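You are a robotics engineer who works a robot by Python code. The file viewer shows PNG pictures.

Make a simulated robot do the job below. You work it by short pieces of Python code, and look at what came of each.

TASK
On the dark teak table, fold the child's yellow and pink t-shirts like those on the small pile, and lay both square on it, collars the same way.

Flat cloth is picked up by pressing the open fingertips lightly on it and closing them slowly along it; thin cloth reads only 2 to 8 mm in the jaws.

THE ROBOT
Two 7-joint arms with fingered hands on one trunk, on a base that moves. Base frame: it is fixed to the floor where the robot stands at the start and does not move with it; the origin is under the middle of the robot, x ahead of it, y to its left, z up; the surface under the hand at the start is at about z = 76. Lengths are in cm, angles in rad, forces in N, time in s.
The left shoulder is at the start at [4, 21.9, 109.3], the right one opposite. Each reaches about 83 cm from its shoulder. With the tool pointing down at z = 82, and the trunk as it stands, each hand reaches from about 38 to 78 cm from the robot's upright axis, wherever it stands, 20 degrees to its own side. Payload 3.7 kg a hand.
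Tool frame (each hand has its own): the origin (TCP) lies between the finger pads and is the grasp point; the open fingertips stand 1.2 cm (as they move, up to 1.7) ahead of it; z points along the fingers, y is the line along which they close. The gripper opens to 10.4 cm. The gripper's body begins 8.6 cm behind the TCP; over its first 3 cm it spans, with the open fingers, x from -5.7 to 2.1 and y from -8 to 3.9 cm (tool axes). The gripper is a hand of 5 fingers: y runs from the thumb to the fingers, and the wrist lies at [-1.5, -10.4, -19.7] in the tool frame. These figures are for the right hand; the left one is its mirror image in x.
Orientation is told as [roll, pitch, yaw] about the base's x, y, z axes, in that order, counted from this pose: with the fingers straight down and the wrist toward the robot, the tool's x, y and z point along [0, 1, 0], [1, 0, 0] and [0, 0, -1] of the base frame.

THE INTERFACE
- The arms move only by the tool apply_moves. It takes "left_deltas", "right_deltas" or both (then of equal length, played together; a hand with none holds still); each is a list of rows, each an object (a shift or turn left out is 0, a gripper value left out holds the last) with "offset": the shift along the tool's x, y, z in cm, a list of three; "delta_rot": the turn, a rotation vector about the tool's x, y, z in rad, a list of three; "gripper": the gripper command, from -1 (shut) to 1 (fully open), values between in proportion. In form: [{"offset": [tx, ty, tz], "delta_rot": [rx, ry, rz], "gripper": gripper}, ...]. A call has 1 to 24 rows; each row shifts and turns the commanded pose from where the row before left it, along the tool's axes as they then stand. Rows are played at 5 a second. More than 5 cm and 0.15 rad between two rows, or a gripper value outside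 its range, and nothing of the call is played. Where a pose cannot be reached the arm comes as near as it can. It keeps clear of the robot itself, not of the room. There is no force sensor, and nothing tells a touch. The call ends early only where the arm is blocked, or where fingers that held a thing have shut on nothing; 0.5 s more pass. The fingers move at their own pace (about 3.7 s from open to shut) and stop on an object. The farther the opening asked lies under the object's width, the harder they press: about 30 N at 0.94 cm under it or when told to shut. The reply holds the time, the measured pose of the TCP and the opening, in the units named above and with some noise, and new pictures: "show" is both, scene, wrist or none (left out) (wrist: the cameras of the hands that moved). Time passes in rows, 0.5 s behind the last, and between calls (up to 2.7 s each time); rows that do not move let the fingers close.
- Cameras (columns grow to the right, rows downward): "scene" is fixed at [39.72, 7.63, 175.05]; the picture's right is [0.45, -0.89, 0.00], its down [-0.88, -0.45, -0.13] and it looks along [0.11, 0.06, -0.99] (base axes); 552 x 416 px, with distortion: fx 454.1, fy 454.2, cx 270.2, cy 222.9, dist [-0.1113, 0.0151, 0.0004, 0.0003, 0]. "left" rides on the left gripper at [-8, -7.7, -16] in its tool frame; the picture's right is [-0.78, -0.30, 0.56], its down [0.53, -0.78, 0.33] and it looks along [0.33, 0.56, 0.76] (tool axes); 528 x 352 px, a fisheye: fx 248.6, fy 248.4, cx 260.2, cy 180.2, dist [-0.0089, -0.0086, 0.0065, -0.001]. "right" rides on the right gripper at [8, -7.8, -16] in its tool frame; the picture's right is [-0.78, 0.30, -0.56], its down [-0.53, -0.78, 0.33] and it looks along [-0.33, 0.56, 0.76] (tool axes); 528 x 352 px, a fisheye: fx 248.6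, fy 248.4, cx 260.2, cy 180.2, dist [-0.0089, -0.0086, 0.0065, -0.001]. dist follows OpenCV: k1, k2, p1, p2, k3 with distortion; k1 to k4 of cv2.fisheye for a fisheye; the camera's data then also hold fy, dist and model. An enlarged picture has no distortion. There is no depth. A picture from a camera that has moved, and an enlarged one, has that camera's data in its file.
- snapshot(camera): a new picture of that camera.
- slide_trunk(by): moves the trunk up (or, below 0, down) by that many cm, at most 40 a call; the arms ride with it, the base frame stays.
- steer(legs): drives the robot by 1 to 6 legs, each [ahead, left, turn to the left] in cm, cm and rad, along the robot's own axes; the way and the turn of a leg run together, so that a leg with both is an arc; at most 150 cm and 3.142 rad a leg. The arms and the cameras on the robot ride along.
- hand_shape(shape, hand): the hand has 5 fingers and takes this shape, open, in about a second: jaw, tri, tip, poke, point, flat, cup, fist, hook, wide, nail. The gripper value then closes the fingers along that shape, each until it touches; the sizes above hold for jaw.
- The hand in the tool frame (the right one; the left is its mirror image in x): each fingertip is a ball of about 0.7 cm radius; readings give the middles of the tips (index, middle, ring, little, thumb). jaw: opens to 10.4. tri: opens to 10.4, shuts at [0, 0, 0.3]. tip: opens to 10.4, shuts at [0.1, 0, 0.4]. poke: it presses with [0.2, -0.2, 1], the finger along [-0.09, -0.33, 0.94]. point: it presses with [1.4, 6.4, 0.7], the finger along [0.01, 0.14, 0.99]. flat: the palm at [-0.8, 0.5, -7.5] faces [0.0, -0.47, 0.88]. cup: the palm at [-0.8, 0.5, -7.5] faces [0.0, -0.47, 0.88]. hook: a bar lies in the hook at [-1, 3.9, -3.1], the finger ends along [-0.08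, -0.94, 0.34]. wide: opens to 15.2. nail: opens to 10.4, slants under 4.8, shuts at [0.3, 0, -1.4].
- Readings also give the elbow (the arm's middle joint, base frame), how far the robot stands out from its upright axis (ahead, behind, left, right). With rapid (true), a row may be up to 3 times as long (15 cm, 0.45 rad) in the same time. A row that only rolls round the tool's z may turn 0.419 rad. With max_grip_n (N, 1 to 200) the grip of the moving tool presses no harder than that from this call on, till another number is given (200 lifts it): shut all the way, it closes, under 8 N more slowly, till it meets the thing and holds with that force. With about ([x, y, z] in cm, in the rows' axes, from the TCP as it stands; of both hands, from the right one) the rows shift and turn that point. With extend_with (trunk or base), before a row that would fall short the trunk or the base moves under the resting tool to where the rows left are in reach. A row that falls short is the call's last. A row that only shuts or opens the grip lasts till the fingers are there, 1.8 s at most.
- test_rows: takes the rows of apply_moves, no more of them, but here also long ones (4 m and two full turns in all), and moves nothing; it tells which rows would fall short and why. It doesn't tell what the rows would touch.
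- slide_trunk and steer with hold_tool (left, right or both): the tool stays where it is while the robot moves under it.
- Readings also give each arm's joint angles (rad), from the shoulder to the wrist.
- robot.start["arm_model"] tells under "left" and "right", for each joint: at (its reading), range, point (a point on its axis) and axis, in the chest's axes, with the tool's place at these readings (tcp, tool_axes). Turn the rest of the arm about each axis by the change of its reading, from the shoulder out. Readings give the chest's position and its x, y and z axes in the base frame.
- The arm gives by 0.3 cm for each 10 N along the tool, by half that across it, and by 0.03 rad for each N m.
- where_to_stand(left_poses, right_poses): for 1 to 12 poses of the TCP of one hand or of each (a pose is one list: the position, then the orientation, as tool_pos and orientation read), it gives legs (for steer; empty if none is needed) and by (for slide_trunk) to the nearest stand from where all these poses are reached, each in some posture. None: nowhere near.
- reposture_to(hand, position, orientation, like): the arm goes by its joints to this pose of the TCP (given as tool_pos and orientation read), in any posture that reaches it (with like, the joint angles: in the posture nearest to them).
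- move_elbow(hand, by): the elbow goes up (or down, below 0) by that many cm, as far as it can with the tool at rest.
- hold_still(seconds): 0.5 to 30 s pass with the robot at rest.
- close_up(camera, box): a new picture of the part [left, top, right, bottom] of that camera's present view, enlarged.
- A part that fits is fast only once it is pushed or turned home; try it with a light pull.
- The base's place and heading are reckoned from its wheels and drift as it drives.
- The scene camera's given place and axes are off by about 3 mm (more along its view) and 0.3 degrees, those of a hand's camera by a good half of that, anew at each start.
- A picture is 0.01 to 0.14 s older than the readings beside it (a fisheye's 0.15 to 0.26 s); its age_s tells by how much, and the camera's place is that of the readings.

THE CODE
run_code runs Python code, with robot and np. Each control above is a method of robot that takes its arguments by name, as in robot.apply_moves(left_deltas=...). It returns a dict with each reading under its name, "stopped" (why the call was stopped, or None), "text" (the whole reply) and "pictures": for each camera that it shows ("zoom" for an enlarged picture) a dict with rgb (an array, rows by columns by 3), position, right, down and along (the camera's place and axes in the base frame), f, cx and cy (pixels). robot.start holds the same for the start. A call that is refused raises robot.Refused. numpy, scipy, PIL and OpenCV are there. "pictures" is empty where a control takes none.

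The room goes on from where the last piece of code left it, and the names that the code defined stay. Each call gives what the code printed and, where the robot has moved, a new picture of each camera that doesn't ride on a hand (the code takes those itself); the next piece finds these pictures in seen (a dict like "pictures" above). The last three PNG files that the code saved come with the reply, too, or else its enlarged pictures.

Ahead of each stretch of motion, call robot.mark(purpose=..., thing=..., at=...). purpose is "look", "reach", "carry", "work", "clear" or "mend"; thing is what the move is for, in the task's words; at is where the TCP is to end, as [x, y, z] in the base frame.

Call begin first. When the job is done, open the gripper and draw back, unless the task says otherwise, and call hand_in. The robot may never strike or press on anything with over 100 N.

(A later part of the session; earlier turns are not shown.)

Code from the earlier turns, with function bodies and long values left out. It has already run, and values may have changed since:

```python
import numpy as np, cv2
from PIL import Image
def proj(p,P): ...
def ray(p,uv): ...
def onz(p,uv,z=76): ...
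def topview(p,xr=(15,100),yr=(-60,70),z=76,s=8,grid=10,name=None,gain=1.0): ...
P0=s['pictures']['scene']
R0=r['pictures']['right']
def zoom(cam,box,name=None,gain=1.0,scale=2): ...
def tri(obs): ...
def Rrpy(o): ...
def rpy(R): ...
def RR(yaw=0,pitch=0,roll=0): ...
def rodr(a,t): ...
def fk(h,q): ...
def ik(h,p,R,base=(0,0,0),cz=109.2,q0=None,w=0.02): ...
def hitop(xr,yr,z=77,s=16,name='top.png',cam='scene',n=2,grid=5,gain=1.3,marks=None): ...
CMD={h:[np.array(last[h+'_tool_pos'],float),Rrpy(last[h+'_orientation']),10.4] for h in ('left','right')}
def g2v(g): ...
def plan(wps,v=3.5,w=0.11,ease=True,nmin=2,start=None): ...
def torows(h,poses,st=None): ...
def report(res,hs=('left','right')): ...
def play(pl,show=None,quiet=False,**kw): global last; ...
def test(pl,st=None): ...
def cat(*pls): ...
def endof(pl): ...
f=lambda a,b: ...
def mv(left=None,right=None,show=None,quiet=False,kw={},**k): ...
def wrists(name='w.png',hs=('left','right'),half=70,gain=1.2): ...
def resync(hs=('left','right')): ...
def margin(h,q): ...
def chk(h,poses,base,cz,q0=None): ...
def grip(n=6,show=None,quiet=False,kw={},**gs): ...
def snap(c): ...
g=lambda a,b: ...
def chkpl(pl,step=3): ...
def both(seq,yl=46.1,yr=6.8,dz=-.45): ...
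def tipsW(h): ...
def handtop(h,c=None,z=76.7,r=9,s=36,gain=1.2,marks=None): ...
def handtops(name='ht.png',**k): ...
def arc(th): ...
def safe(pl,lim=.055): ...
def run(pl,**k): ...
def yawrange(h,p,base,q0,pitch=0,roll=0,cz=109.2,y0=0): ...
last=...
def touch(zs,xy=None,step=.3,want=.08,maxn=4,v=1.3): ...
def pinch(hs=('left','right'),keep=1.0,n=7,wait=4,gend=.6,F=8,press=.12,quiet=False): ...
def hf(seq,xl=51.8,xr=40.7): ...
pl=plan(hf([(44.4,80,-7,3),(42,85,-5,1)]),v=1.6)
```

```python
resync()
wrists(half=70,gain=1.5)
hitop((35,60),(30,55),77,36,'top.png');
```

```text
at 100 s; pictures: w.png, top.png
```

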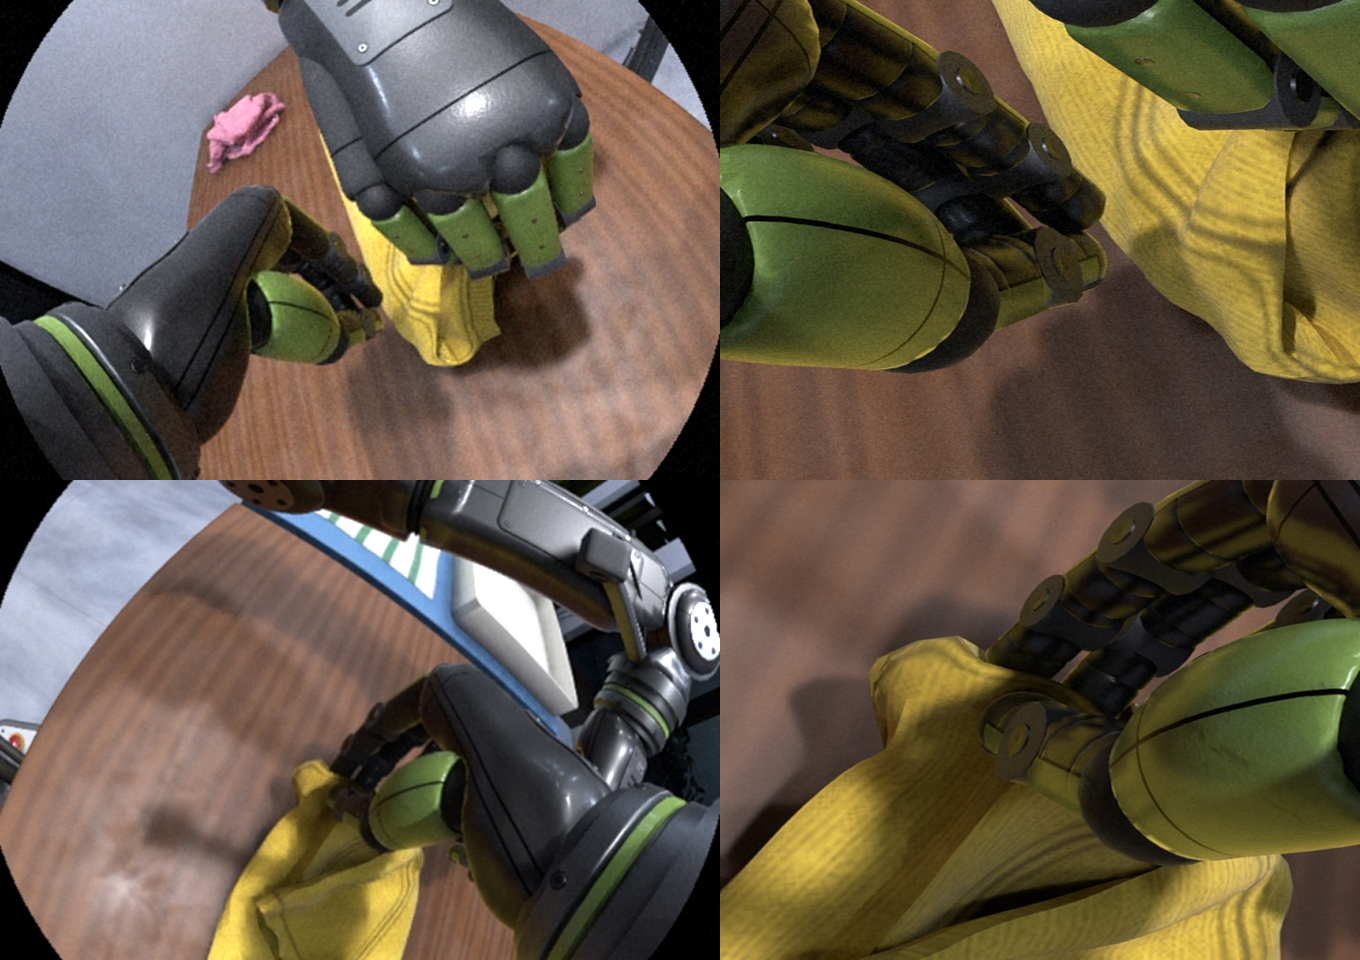

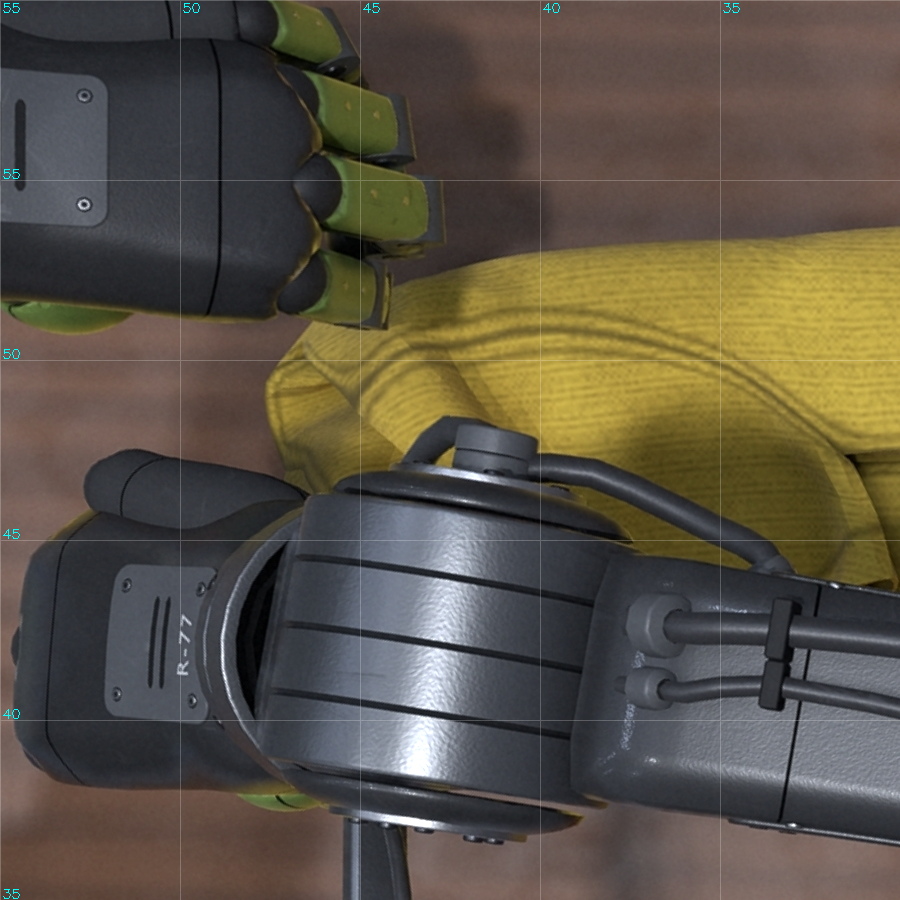

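```python
hitop((42,58),(36,52),77.5,50,'top.png',cam='left',n=1,grid=2,gain=1.3);
zoom('left',[270,160,400,290],'z1.png',1.4,1.8)
print(snap('left')['position'])
```

```text
[ 43.83  51.36 100.19]
at 100 s; pictures: top.png, z1.png
```

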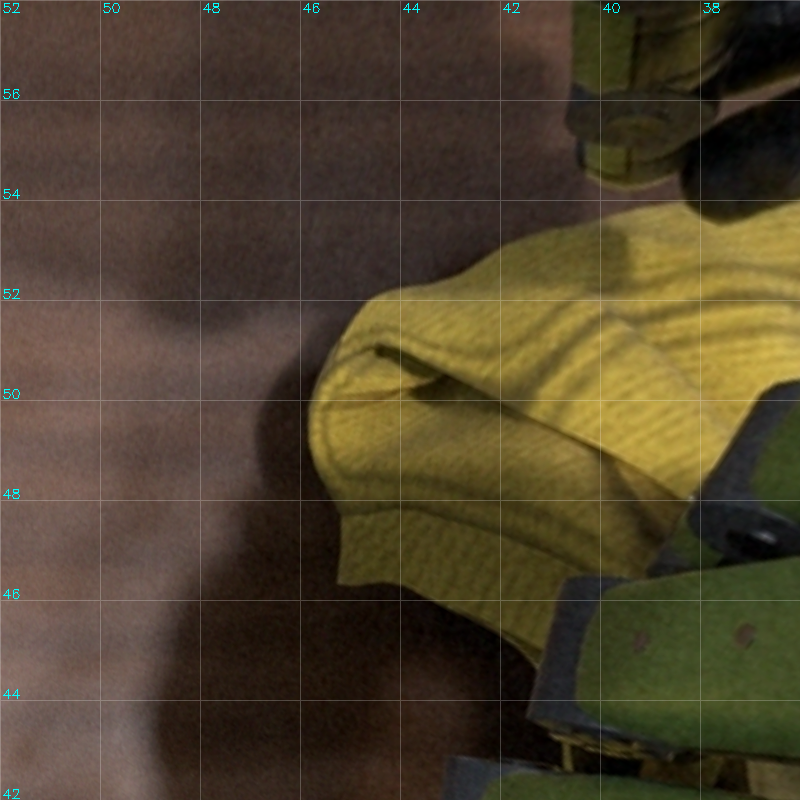

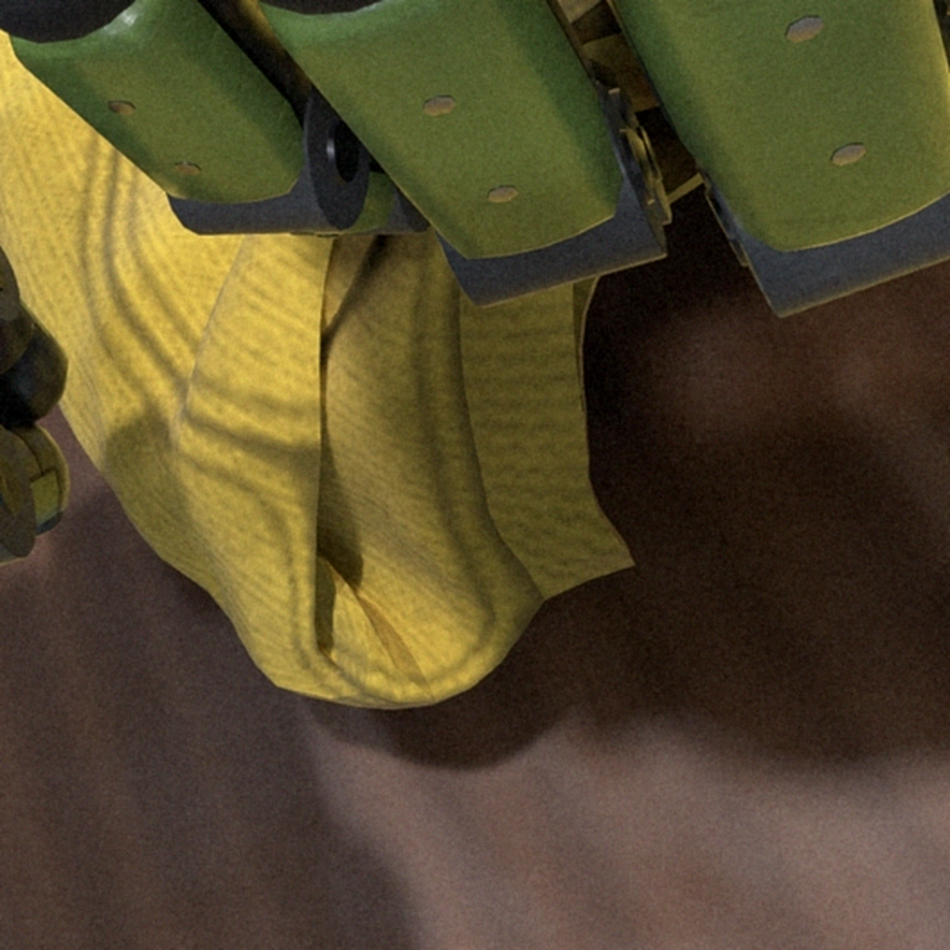

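```python
robot.mark(purpose='mend',thing='yellow t-shirt',at=[50.4,44.2,78.5])
pl=plan({'left':[((51.2,45.2,84.3),RR(-90,-14),5),((50.6,45.4,81.5),RR(-90,-19),5),((50.4,44.8,78.7),RR(-90,-20),5)]},v=1.1)
run(pl); print(last['left_elbow'])
wrists(half=55,gain=1.7)
```

```text
left margin 0.21 j6 row 2 emax 0.00 elbow zmin 90 end elbow [23.   57.88 89.82]
  10 rows: ['every row is in reach']
left pos [50.39 44.68 78.73] err [-0.01 -0.12  0.03] rpy [  0.1 -20.  -89.9] aerr 0.003 gap 4.92 q [ 0.69  0.56 -0.21  1.13  1.59 -1.73 -1.43]
t 103.5 stopped None chest [0.32, 19.81, 109.2] base [0.24, 19.46, -0.003]
[22.82, 58.1, 89.6]
at 103 s; pictures: scene, w.png
```

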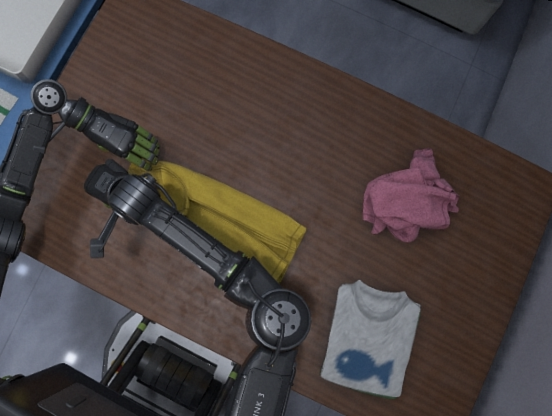

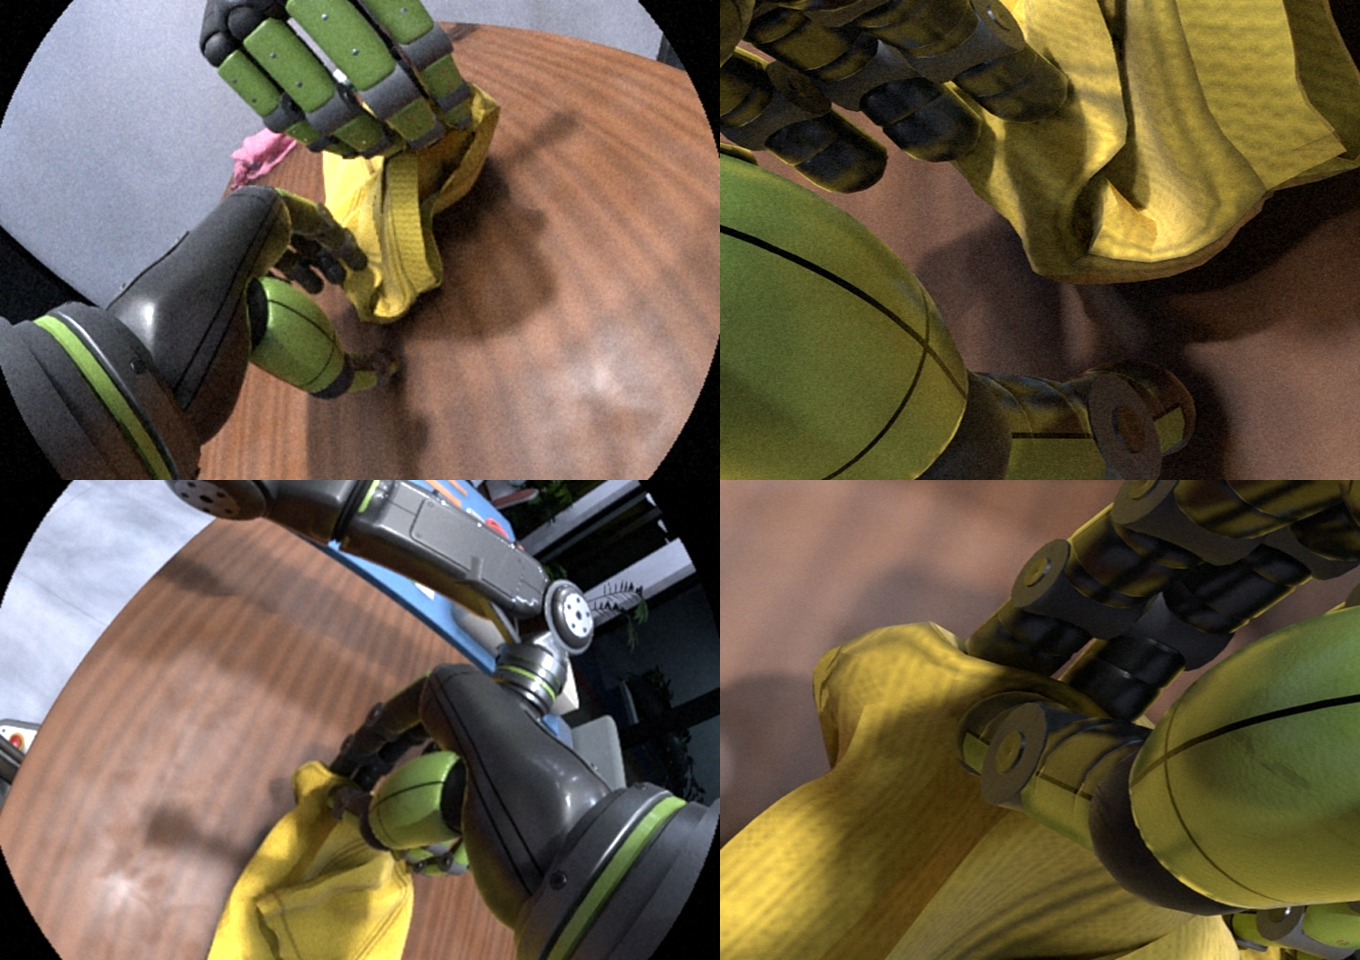

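```python
R=CMD['left'][1]; rows=[]
for u in np.linspace(0,1,8)[1:]:
    rows.append((np.array([50.4-.5*u,44.8-2.0*u,78.6-.65*u]),R,5*(1-u)))
play({'left':rows+[rows[-1]]*3},max_grip_n=8); print(last['left_fingertips'])
wrists(half=50,gain=1.7)
```

```text
left pos [49.88 42.68 78.02] err [-0.02 -0.12  0.07] rpy [  0.1 -20.  -89.9] aerr 0.003 gap 0.0 q [ 0.65  0.54 -0.22  1.2   1.58 -1.7  -1.4 ]
t 106.0 stopped None chest [0.32, 19.81, 109.2] base [0.24, 19.46, -0.003]
[[-0.69, 0.63, 0.43], [1.1, 0.53, 0.52], [2.76, 0.0, -0.01], [4.27, 0.22, -1.28], [0.0, -1.02, 0.51]]
at 106 s; pictures: scene, w.png
```

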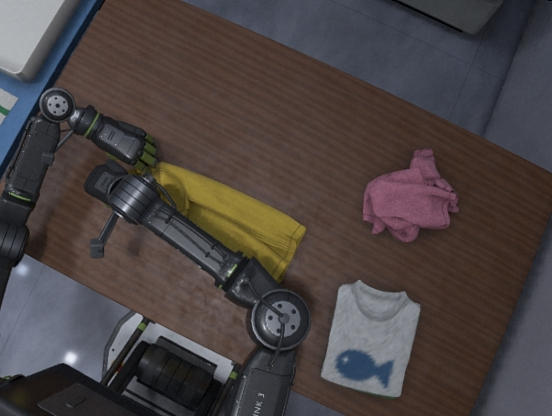

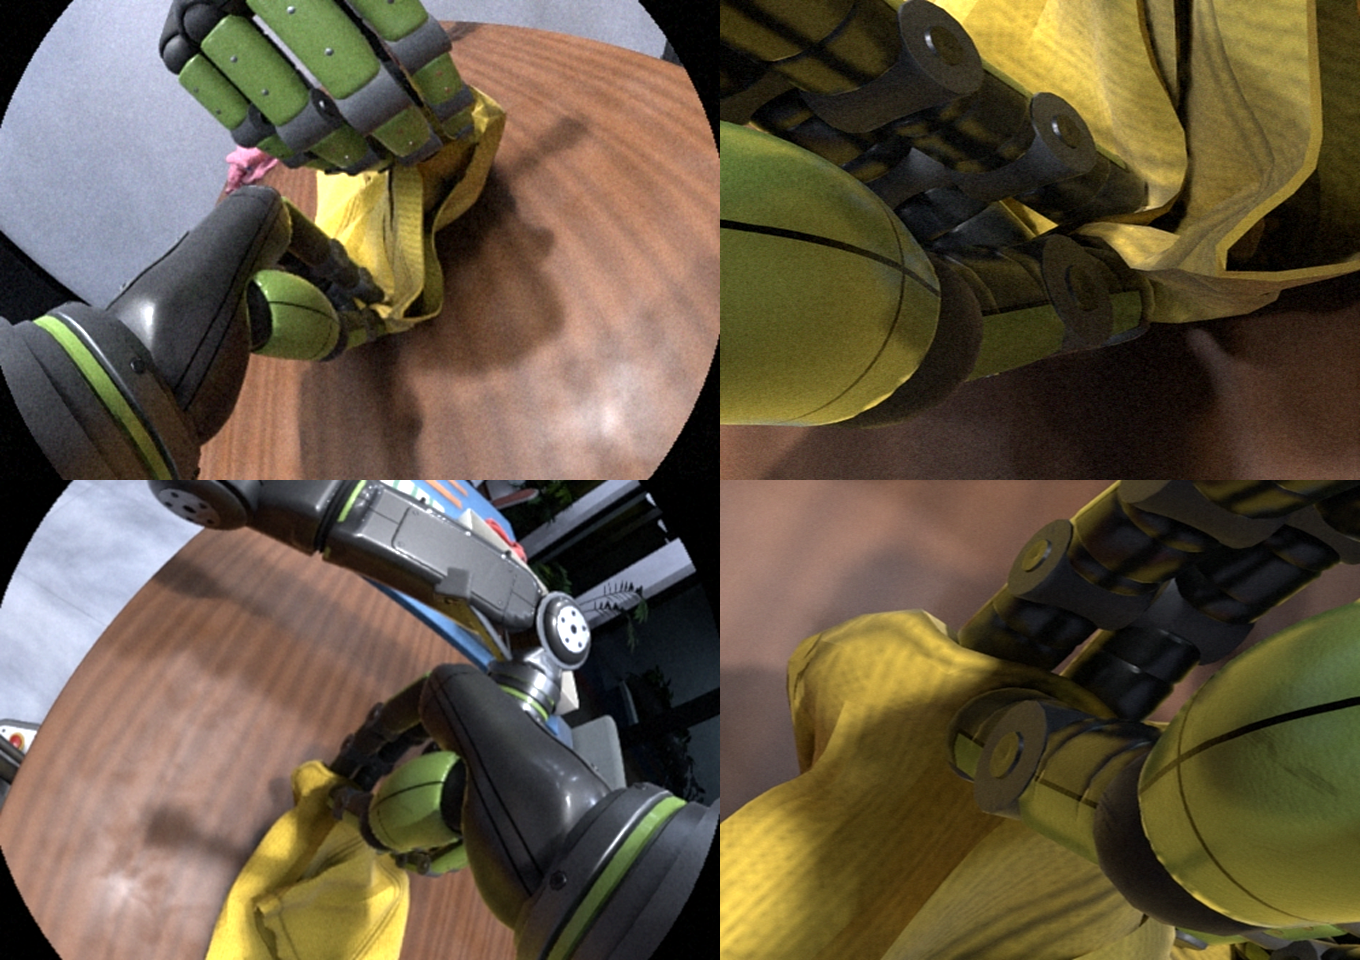

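```python
robot.mark(purpose='work',thing='yellow t-shirt',at=[51.8,8.3,80])
pl=plan({'left':[((50.6,42.6,81),RR(-90,-16),None),((51.8,42.2,85),RR(-90,-8),None)]},v=1.3)
run(pl); print(last['left_fingertips'])
wrists(half=60,gain=1.6)
```

```text
left margin 0.22 j6 row 6 emax 0.00 elbow zmin 89 end elbow [25.97 57.24 92.55]
  7 rows: ['every row is in reach']
left pos [51.8  42.01 85.1 ] err [ 0.   -0.19  0.1 ] rpy [  0.   -8.2 -89.9] aerr 0.004 gap 0.0 q [ 0.84  0.55 -0.32  1.29  1.47 -1.78 -1.17]
t 107.7 stopped None chest [0.34, 19.79, 109.2] base [0.24, 19.46, -0.003]
[[-0.64, 0.49, 0.58], [1.1, 0.53, 0.52], [2.76, 0.0, -0.01], [4.27, 0.22, -1.28], [0.0, -1.02, 0.51]]
at 108 s; pictures: scene, w.png
```

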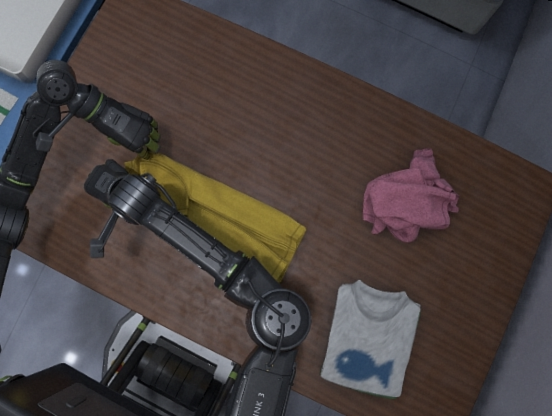

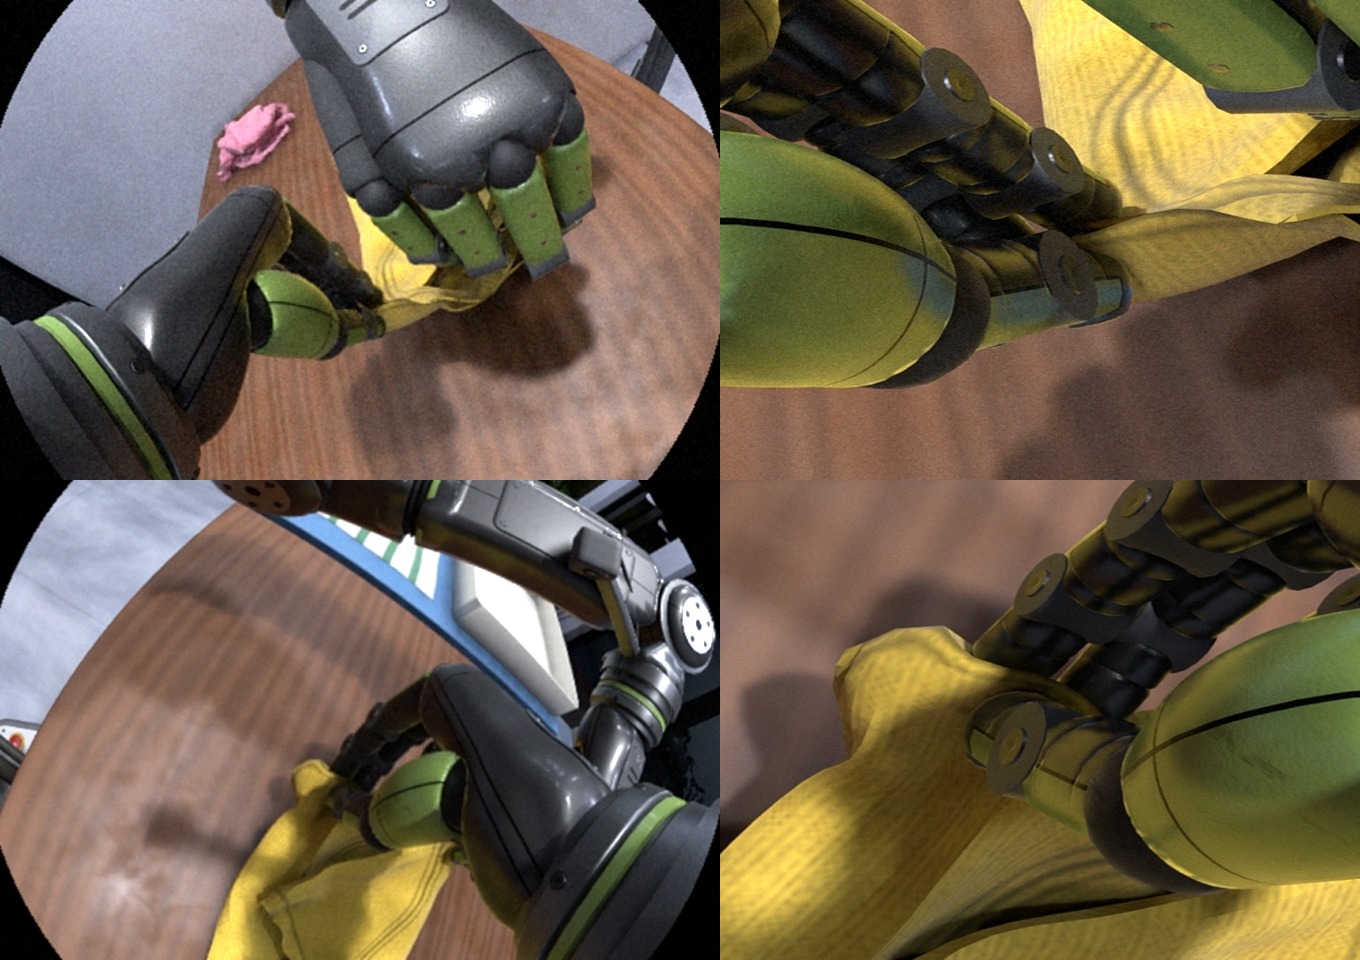

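```python
pl=plan(hf([(39,89,-6,-2),(33,94,-3,-7),(26.4,96.2,0,-12),(19.5,93.5,3,-17),(12.5,86.8,6,-22),(8.6,82,7,-24)],xl=52.7,xr=40.7),v=2.6)
run(pl); print(last['left_fingertips'],last['right_fingertips'])
wrists(half=80,gain=1.4)
hitop((30,62),(-2,38),78,26,'top.png');
```

```text
left margin 0.16 j6 row 6 emax 0.00 elbow zmin 93 end elbow [32.66 35.38 96.25]
  right margin 0.28 j2 row 0 emax 0.00 elbow zmin 96 end elbow [ 18.7  -27.88  96.49]
  20 rows: ['every row is in reach']
left pos [52.78  8.43 82.05] err [ 0.08 -0.17  0.05] rpy [  0.    6.9 -90.1] aerr 0.003 gap 0.0 q [ 1.22 -0.06 -1.1   0.94  1.33 -1.33 -0.72]
right pos [40.71  8.79 81.42] err [ 0.01 -0.01  0.02] rpy [ -0.1 -24.   86.2] aerr 0.004 gap 0.47 q [ 0.83  0.99 -1.08  1.86  2.06 -0.83 -1.11]
t 113.1 stopped None chest [0.32, 19.43, 109.18] base [0.24, 19.46, -0.003]
[[-0.64, 0.49, 0.58], [1.1, 0.53, 0.52], [2.76, 0.0, -0.01], [4.27, 0.22, -1.28], [0.0, -1.02, 0.51]] [[0.63, 0.97, 0.45], [-0.99, 1.02, 0.37], [-2.79, 0.4, 0.13], [-4.3, 0.69, -1.18], [0.13, -0.6, 0.2]]
at 113 s; pictures: scene, w.png, top.png
```

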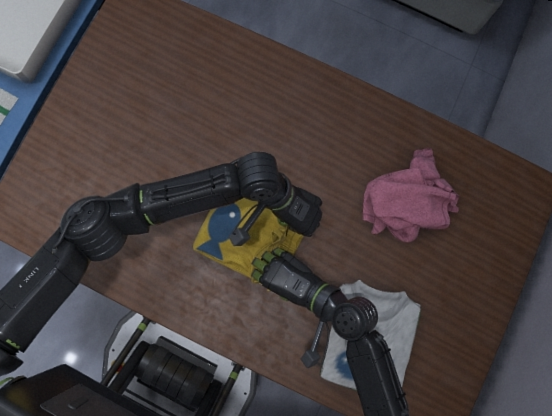

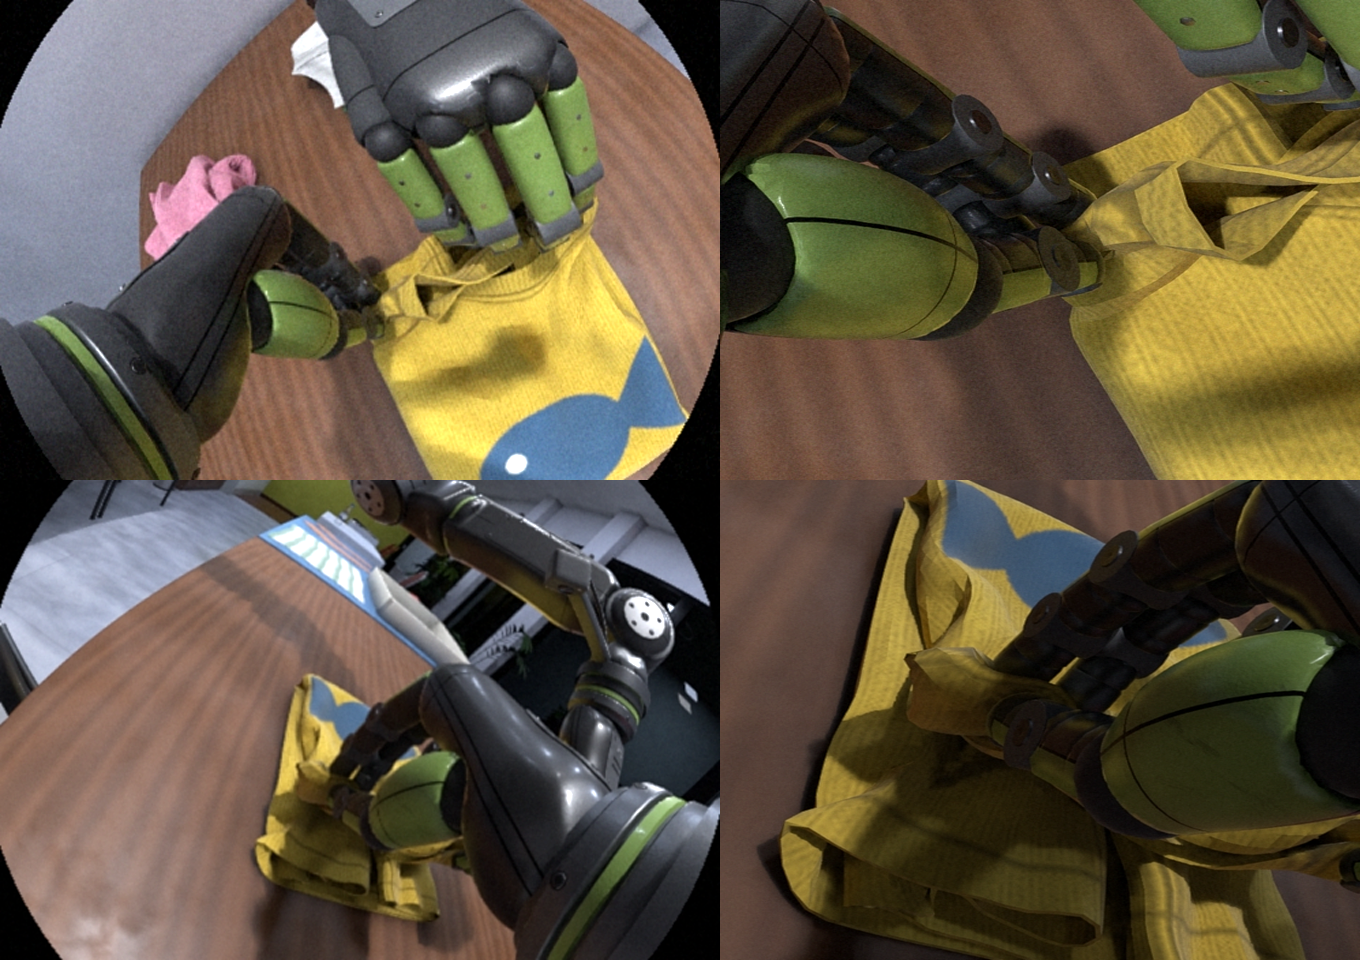

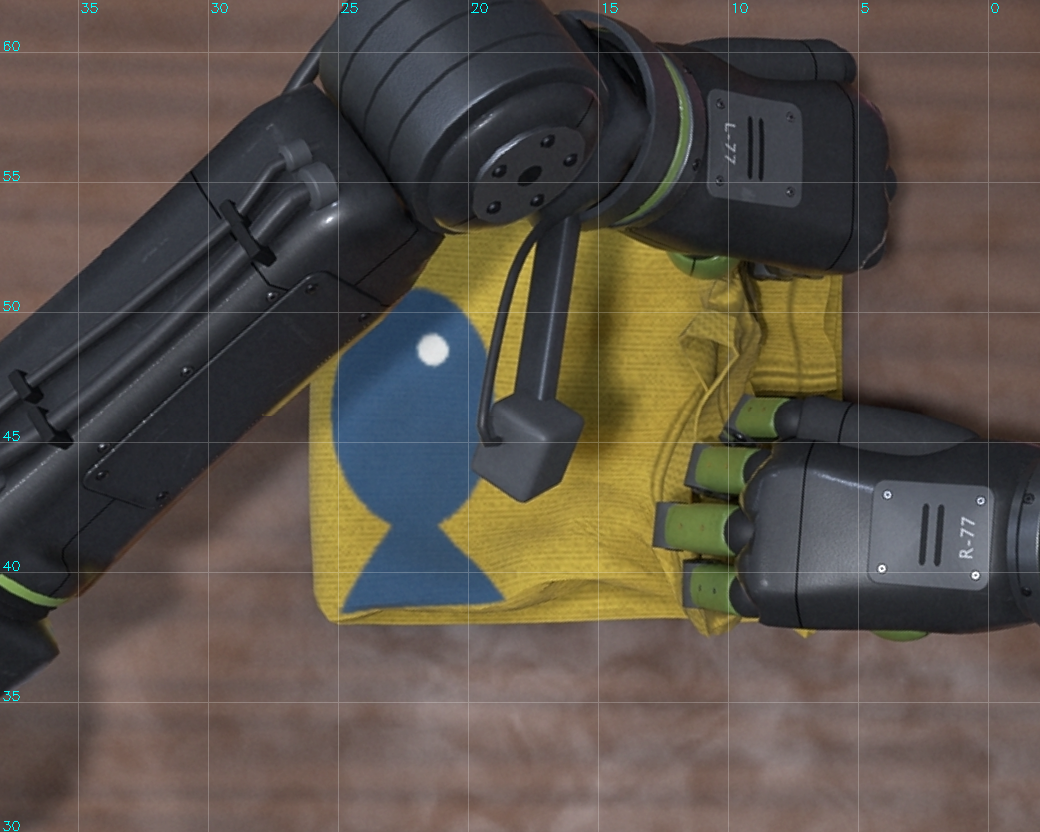

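```python
p0=plan({'left':[((52.8,7.4,79.5),RR(-90,8),None)],'right':[((40.6,7.7,79.2),RR(86,-25),None)]},v=1.2,nmin=3)
st=endof(p0)
p1={'left':[(st['left'][0]+np.array([0,-k,0]),st['left'][1],g) for k,g in ((.1,1.2),(.5,2.0),(.9,2.8),(1.1,2.8))],
    'right':[(st['right'][0]+np.array([0,-k,0]),st['right'][1],g) for k,g in ((.1,1.2),(.5,2.0),(.9,2.8),(1.1,2.8))]}
p2=plan({'left':[((52.4,4.8,79.7),RR(-88,4),3),((52,3.2,80.5),RR(-84,0),3),((52,5,86),RR(-84,-4),4)],
         'right':[((40.6,4.8,79.2),RR(86,-14),3),((40.6,2.3,79.4),RR(86,-6),3),((40.6,3.5,85.5),RR(86,0),4)]},v=1.8,w=.08,start=endof(p1))
pl=cat(p0,p1,p2); print(safe(pl))
```

```text
left margin 0.26 j2 row 6 emax 0.00 elbow zmin 97 end elbow [34.   38.88 98.29]
  right margin 0.57 j4 row 15 emax 0.00 elbow zmin 96 end elbow [ 21.45 -28.34 102.08]
  16 rows: ['every row is in reach']
True
at 113 s; pictures: scene
```

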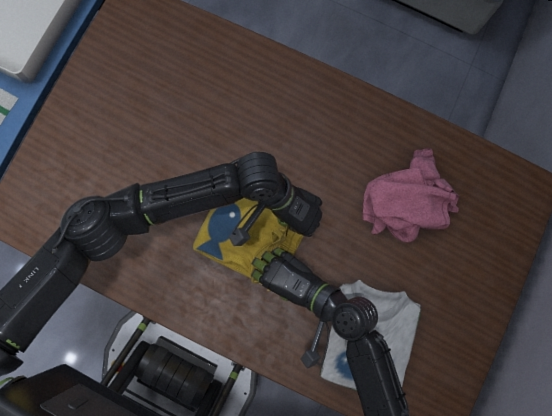

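```python
play(p0,quiet=True)
robot.mark(purpose='clear',thing='yellow t-shirt',at=[52,5,86])
play(cat(p1,p2))
wrists(half=90,gain=1.3)
hitop((30,62),(-2,38),78,26,'top.png');
```

```text
left pos [52.04  4.81 86.08] err [ 0.04 -0.19  0.08] rpy [  0.1  -4.1 -84. ] aerr 0.002 gap 3.95 q [ 1.41  0.05 -1.44  1.11  1.7  -0.96 -0.52]
right pos [40.55  3.49 85.45] err [-0.05 -0.01 -0.05] rpy [ 0.1 -0.1 85.9] aerr 0.003 gap 4.01 q [ 1.14  1.01 -1.16  1.95  1.76 -1.17 -0.67]
t 117.3 stopped None chest [0.33, 19.41, 109.06] base [0.24, 19.46, -0.003]
at 117 s; pictures: scene, w.png, top.png
```

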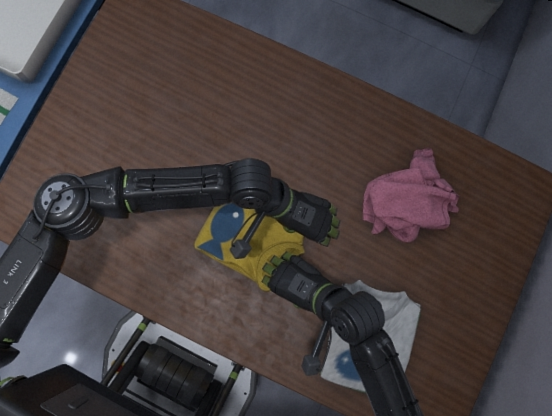

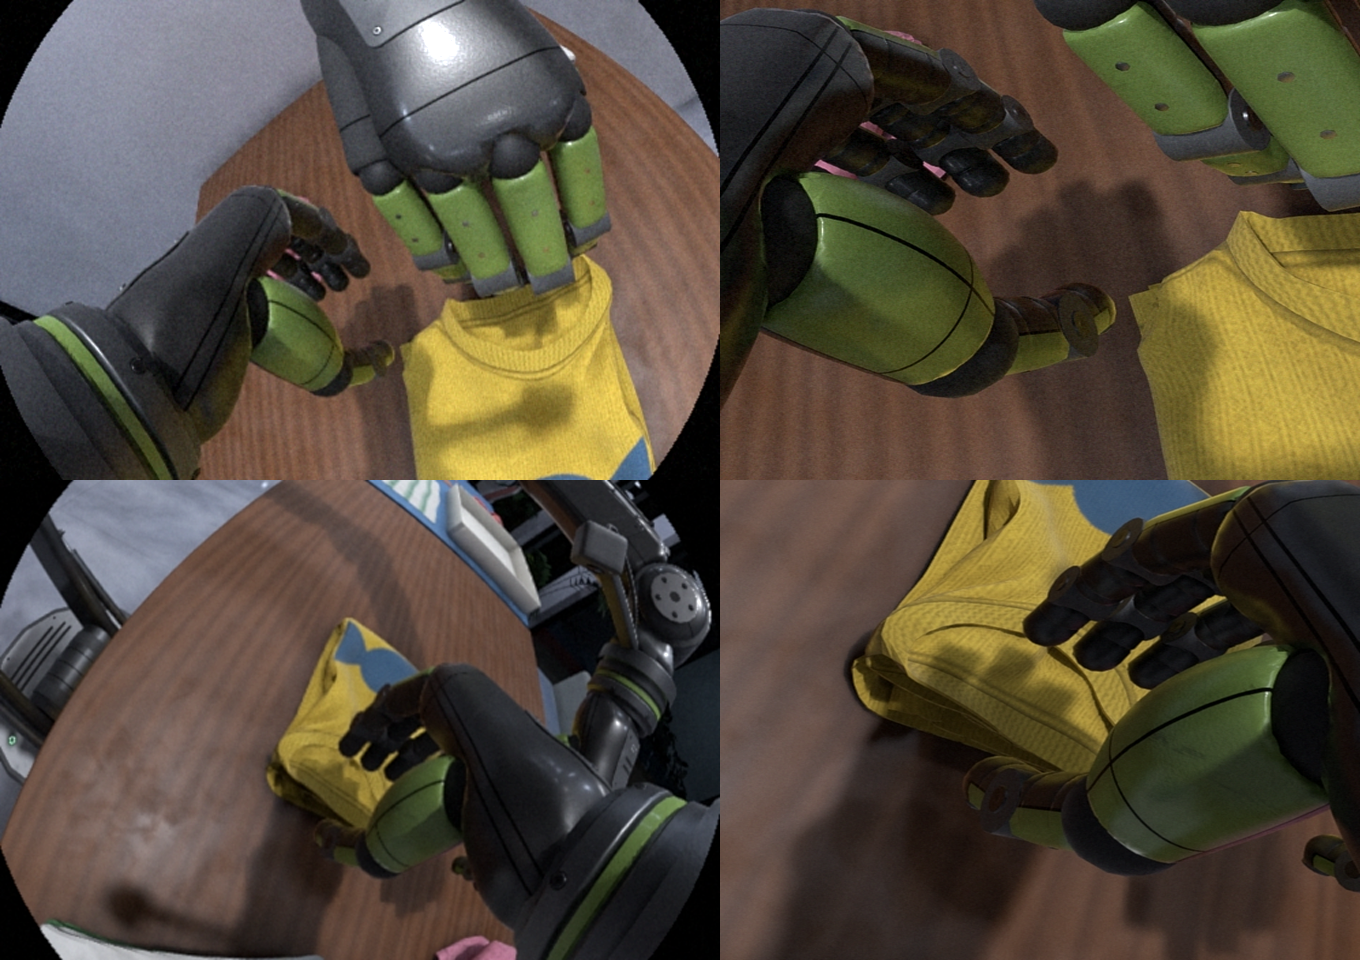

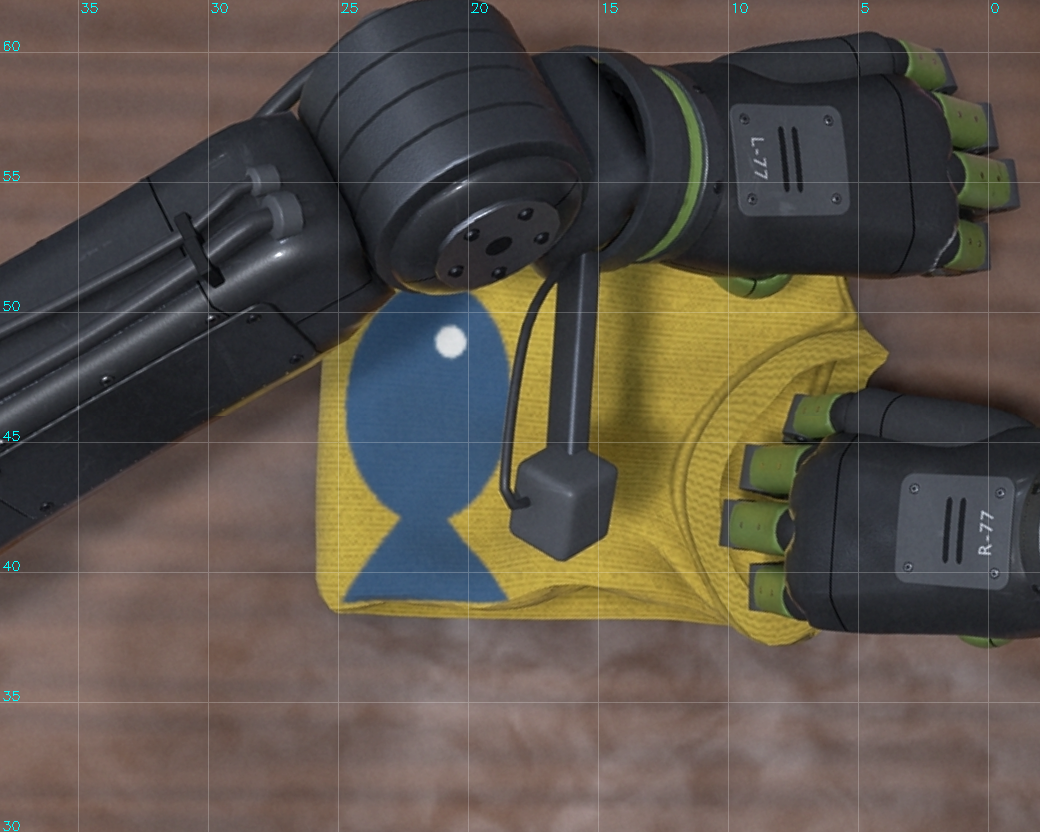

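```python
def tip_pose(h,outer,c_xy,zb,head,tilt,gap):
    """pose with the outer digit's ball over c_xy, its underside at zb; head = yaw of the hand; tilt leans the hand so that the outer digit is the lower one"""
    if outer=='thumb': R=RR(head,-tilt); t=np.array([0,-(gap/2+.72),.25])
    else: R=RR(head,tilt); t=np.array([0,gap/2+.72,.43])
    return (np.array([c_xy[0],c_xy[1],zb+.7])-R@t,R,gap)
TZ={'left':76.35,'right':75.75}
robot.mark(purpose='reach',thing='yellow t-shirt',at=[51.2,23.6,78.5])
gl=tip_pose('left','thumb',(51.2,26.8),TZ['left']+2.5,-90,20,5); gr=tip_pose('right','fingers',(41.0,26.5),TZ['right']+2.5,90,18,5)
print(gl[0],gr[0])
pl=plan({'left':[((51.6,16,86),RR(-88,-14),5),gl],'right':[((40.8,15,85.5),RR(88,10),5),gr]})
run(pl)
handtops(z=77.3)
hitop((22,57),(-35,0),79,24,'top2.png',n=2);
```

```text
[51.2  23.86 80.89] [41.   23.57 80.35]
  left margin 0.51 j2 row 0 emax 0.00 elbow zmin 97 end elbow [28.67 57.26 96.69]
  right margin 0.56 j4 row 0 emax 0.00 elbow zmin 101 end elbow [ 34.38  -8.44 101.2 ]
  8 rows: ['every row is in reach']
left pos [51.22 23.67 80.94] err [ 0.02 -0.19  0.05] rpy [ -0.1 -20.2 -90.1] aerr 0.005 gap 4.92 q [ 1.07  0.58 -1.18  1.35  2.02 -1.02 -1.15]
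right pos [40.91 23.54 80.32] err [-0.09 -0.03 -0.03] rpy [ 0.1 17.9 90.2] aerr 0.005 gap 4.86 q [ 1.3   0.26 -1.45  1.64  1.38 -1.31 -0.22]
t 119.9 stopped None chest [0.37, 19.66, 109.15] base [0.24, 19.46, -0.003]
at 120 s; pictures: scene, ht.png, top2.png
```

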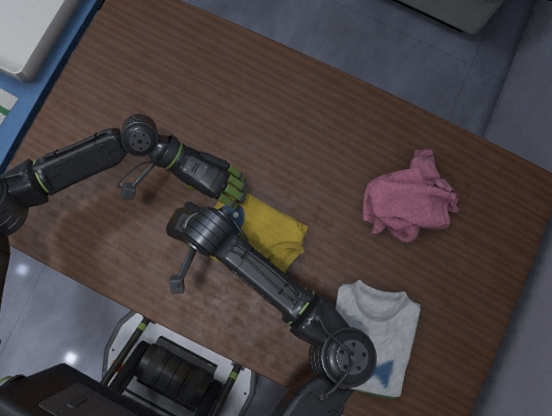

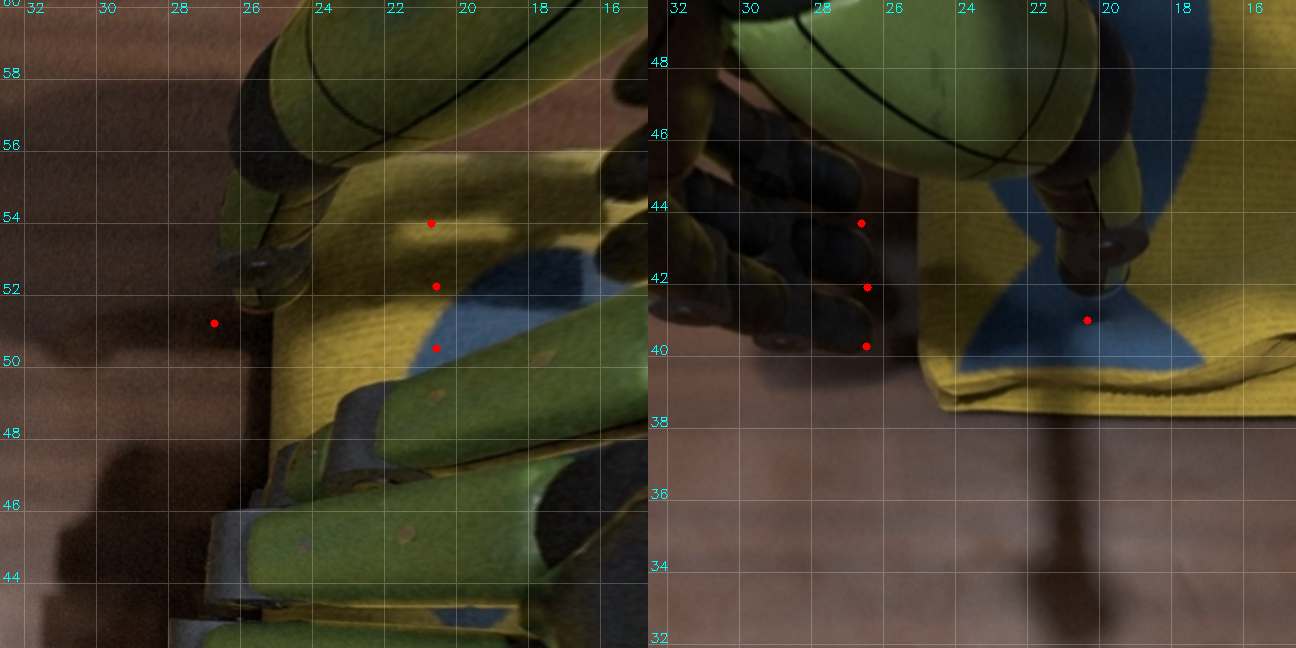

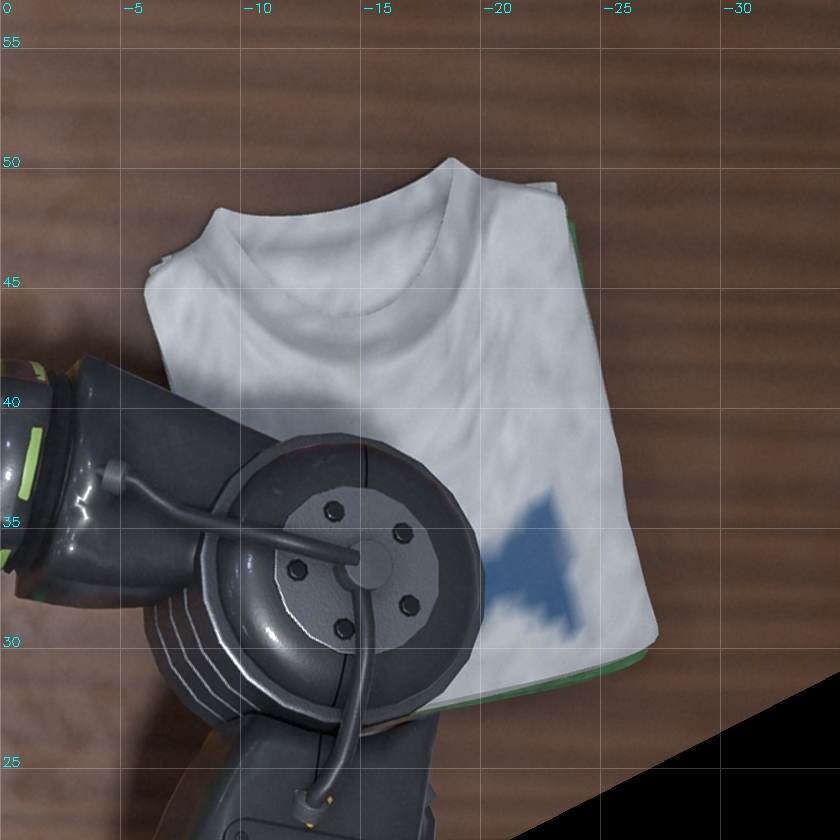

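```python
def pair(M,th,tl,tr,sep=10.3,dz=-.55,yl=0,yr=0):
    n=np.array([-np.sin(np.radians(th)),np.cos(np.radians(th)),0]); M=np.array(M,float)
    return (M+n*sep/2,RR(th+yl,-tl),None),(M-n*sep/2+np.array([0,0,dz]),RR(th+180+yr,tr),None)
u=np.array([np.cos(np.radians(12)),np.sin(np.radians(12)),0]); MF=np.array([30.35,-18,82])
seq=[pair(MF+20*u+[0,0,20],12,30,35),pair(MF+10*u+[0,0,9],12,28,32),pair(MF,12,22,22)]
for cz in (109,117):
 for base in [(-4,-10,0),(-8,-10,0),(-8,-18,0),(-8,-25,0),(-12,-18,0),(-4,-22,0),(-8,-22,12)]:
    out=[]
    for k,h in enumerate(('left','right')):
        q=np.array([0.7,0.8,-0.5,1.5,0.8,-1.2,0.3]) if h=='left' else np.array([1.5,.5,-1.5,1.5,1.8,-1.5,-1.8])
        for s_ in seq:
            q,e,pts=ik(h,s_[k][0],s_[k][1],base,cz,q0=q); m=margin(h,q)
            out.append('%s%.2f/j%d'%('E%.1f '%e if e>.2 else '',m[0],m[1]))
        d=pts[5][:2]-np.array(base[:2]); out.append('wr %.0f el %s|'%(np.linalg.norm(d),pts[3].round()))
    print(cz,base,' '.join(out))
```

```text
109 (-4, -10, 0) 0.05/j6 0.05/j6 0.05/j6 wr 17 el [ 30.   2. 112.]| 0.17/j6 0.33/j6 0.41/j6 wr 39 el [ 26. -49. 106.]|
109 (-8, -10, 0) 0.16/j6 0.05/j6 0.05/j6 wr 21 el [ 27.   6. 110.]| 0.18/j6 0.34/j6 0.42/j6 wr 43 el [ 23. -48. 107.]|
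109 (-8, -18, 0) 0.18/j6 0.05/j6 0.05/j6 wr 20 el [ 9.  9. 81.]| 0.19/j6 0.36/j6 0.44/j6 wr 41 el [ 26. -49. 107.]|
109 (-8, -25, 0) 0.25/j6 0.15/j6 E0.3 0.05/j4 wr 23 el [ 7. 10. 82.]| E0.3 0.05/j2 0.41/j6 0.50/j6 wr 42 el [ 28. -50. 108.]|
109 (-12, -18, 0) 0.32/j6 0.14/j6 0.05/j6 wr 24 el [10. 12. 84.]| E0.6 0.10/j4 0.34/j6 0.40/j6 wr 45 el [ 23. -48. 107.]|
109 (-4, -22, 0) 0.11/j6 0.05/j6 E0.9 0.05/j4 wr 18 el [ 2.  4. 78.]| 0.20/j6 0.37/j6 0.47/j6 wr 37 el [ 31. -50. 106.]|
109 (-8, -22, 12) 0.36/j6 0.21/j6 0.08/j6 wr 21 el [11. 13. 88.]| 0.15/j6 0.31/j6 0.40/j6 wr 41 el [ 31. -50. 105.]|
117 (-4, -10, 0) 0.10/j6 0.05/j6 0.05/j6 wr 17 el [13. 13. 88.]| 0.31/j6 0.46/j6 0.54/j6 wr 39 el [ 26. -49. 110.]|
117 (-8, -10, 0) 0.22/j6 0.08/j6 0.05/j6 wr 21 el [14. 14. 91.]| 0.32/j6 0.48/j6 0.54/j6 wr 43 el [ 23. -48. 111.]|
117 (-8, -18, 0) 0.29/j6 0.20/j6 0.13/j6 wr 20 el [12. 14. 91.]| 0.33/j6 0.48/j6 0.55/j6 wr 41 el [ 26. -49. 111.]|
117 (-8, -25, 0) 0.40/j6 0.26/j4 0.22/j4 wr 23 el [ 5. 13. 91.]| 0.14/j2 0.45/j2 0.52/j2 wr 42 el [ 27. -49. 110.]|
117 (-12, -18, 0) 0.41/j6 0.29/j6 0.20/j6 wr 24 el [10. 14. 93.]| 0.22/j2 0.48/j6 0.54/j6 wr 45 el [ 22. -47. 111.]|
117 (-4, -22, 0) 0.24/j6 0.19/j4 0.18/j6 wr 18 el [ 9. 13. 90.]| 0.33/j6 0.49/j6 0.57/j6 wr 37 el [ 30. -50. 110.]|
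117 (-8, -22, 12) 0.47/j6 0.38/j6 0.31/j6 wr 21 el [ 6. 13. 92.]| 0.31/j6 0.47/j6 0.56/j6 wr 41 el [ 31. -50. 110.]|
at 120 s; pictures: none, as the robot has not moved
```

```python
print('wall foot',onz(P0,[(534,3),(487,135)],0))
print('table right edge',onz(P0,[(551,200),(520,290),(480,400)],76.4))
S=snap('scene')
zoom('scene',[400,0,552,200],'z1.png',1.6,1.8)
zoom('scene',[0,270,300,416],'z2.png',1.6,2)
for z in (20,30): print(z,onz(S,[(135,312),(103,345),(243,368),(256,385)],z))
Image.fromarray(np.clip(R0['rgb']*1.5,0,255).astype(np.uint8)).resize((1056,704),Image.LANCZOS).save('z3.png')
```

```text
wall foot [[200.74 -42.18   0.  ]
 [132.29 -45.18   0.  ]]
table right edge [[ 84.95 -41.97  76.4 ]
 [ 62.67 -43.17  76.4 ]
 [ 36.96 -44.9   76.4 ]]
20 [[ 9.02 43.69 20.  ]
 [-6.02 48.27 20.  ]
 [ 9.44  2.44 20.  ]
 [ 6.42 -4.   20.  ]]
30 [[11.   41.36 30.  ]
 [-3.07 45.64 30.  ]
 [11.4   2.77 30.  ]
 [ 8.57 -3.25 30.  ]]
at 120 s; pictures: z1.png, z2.png, z3.png
```

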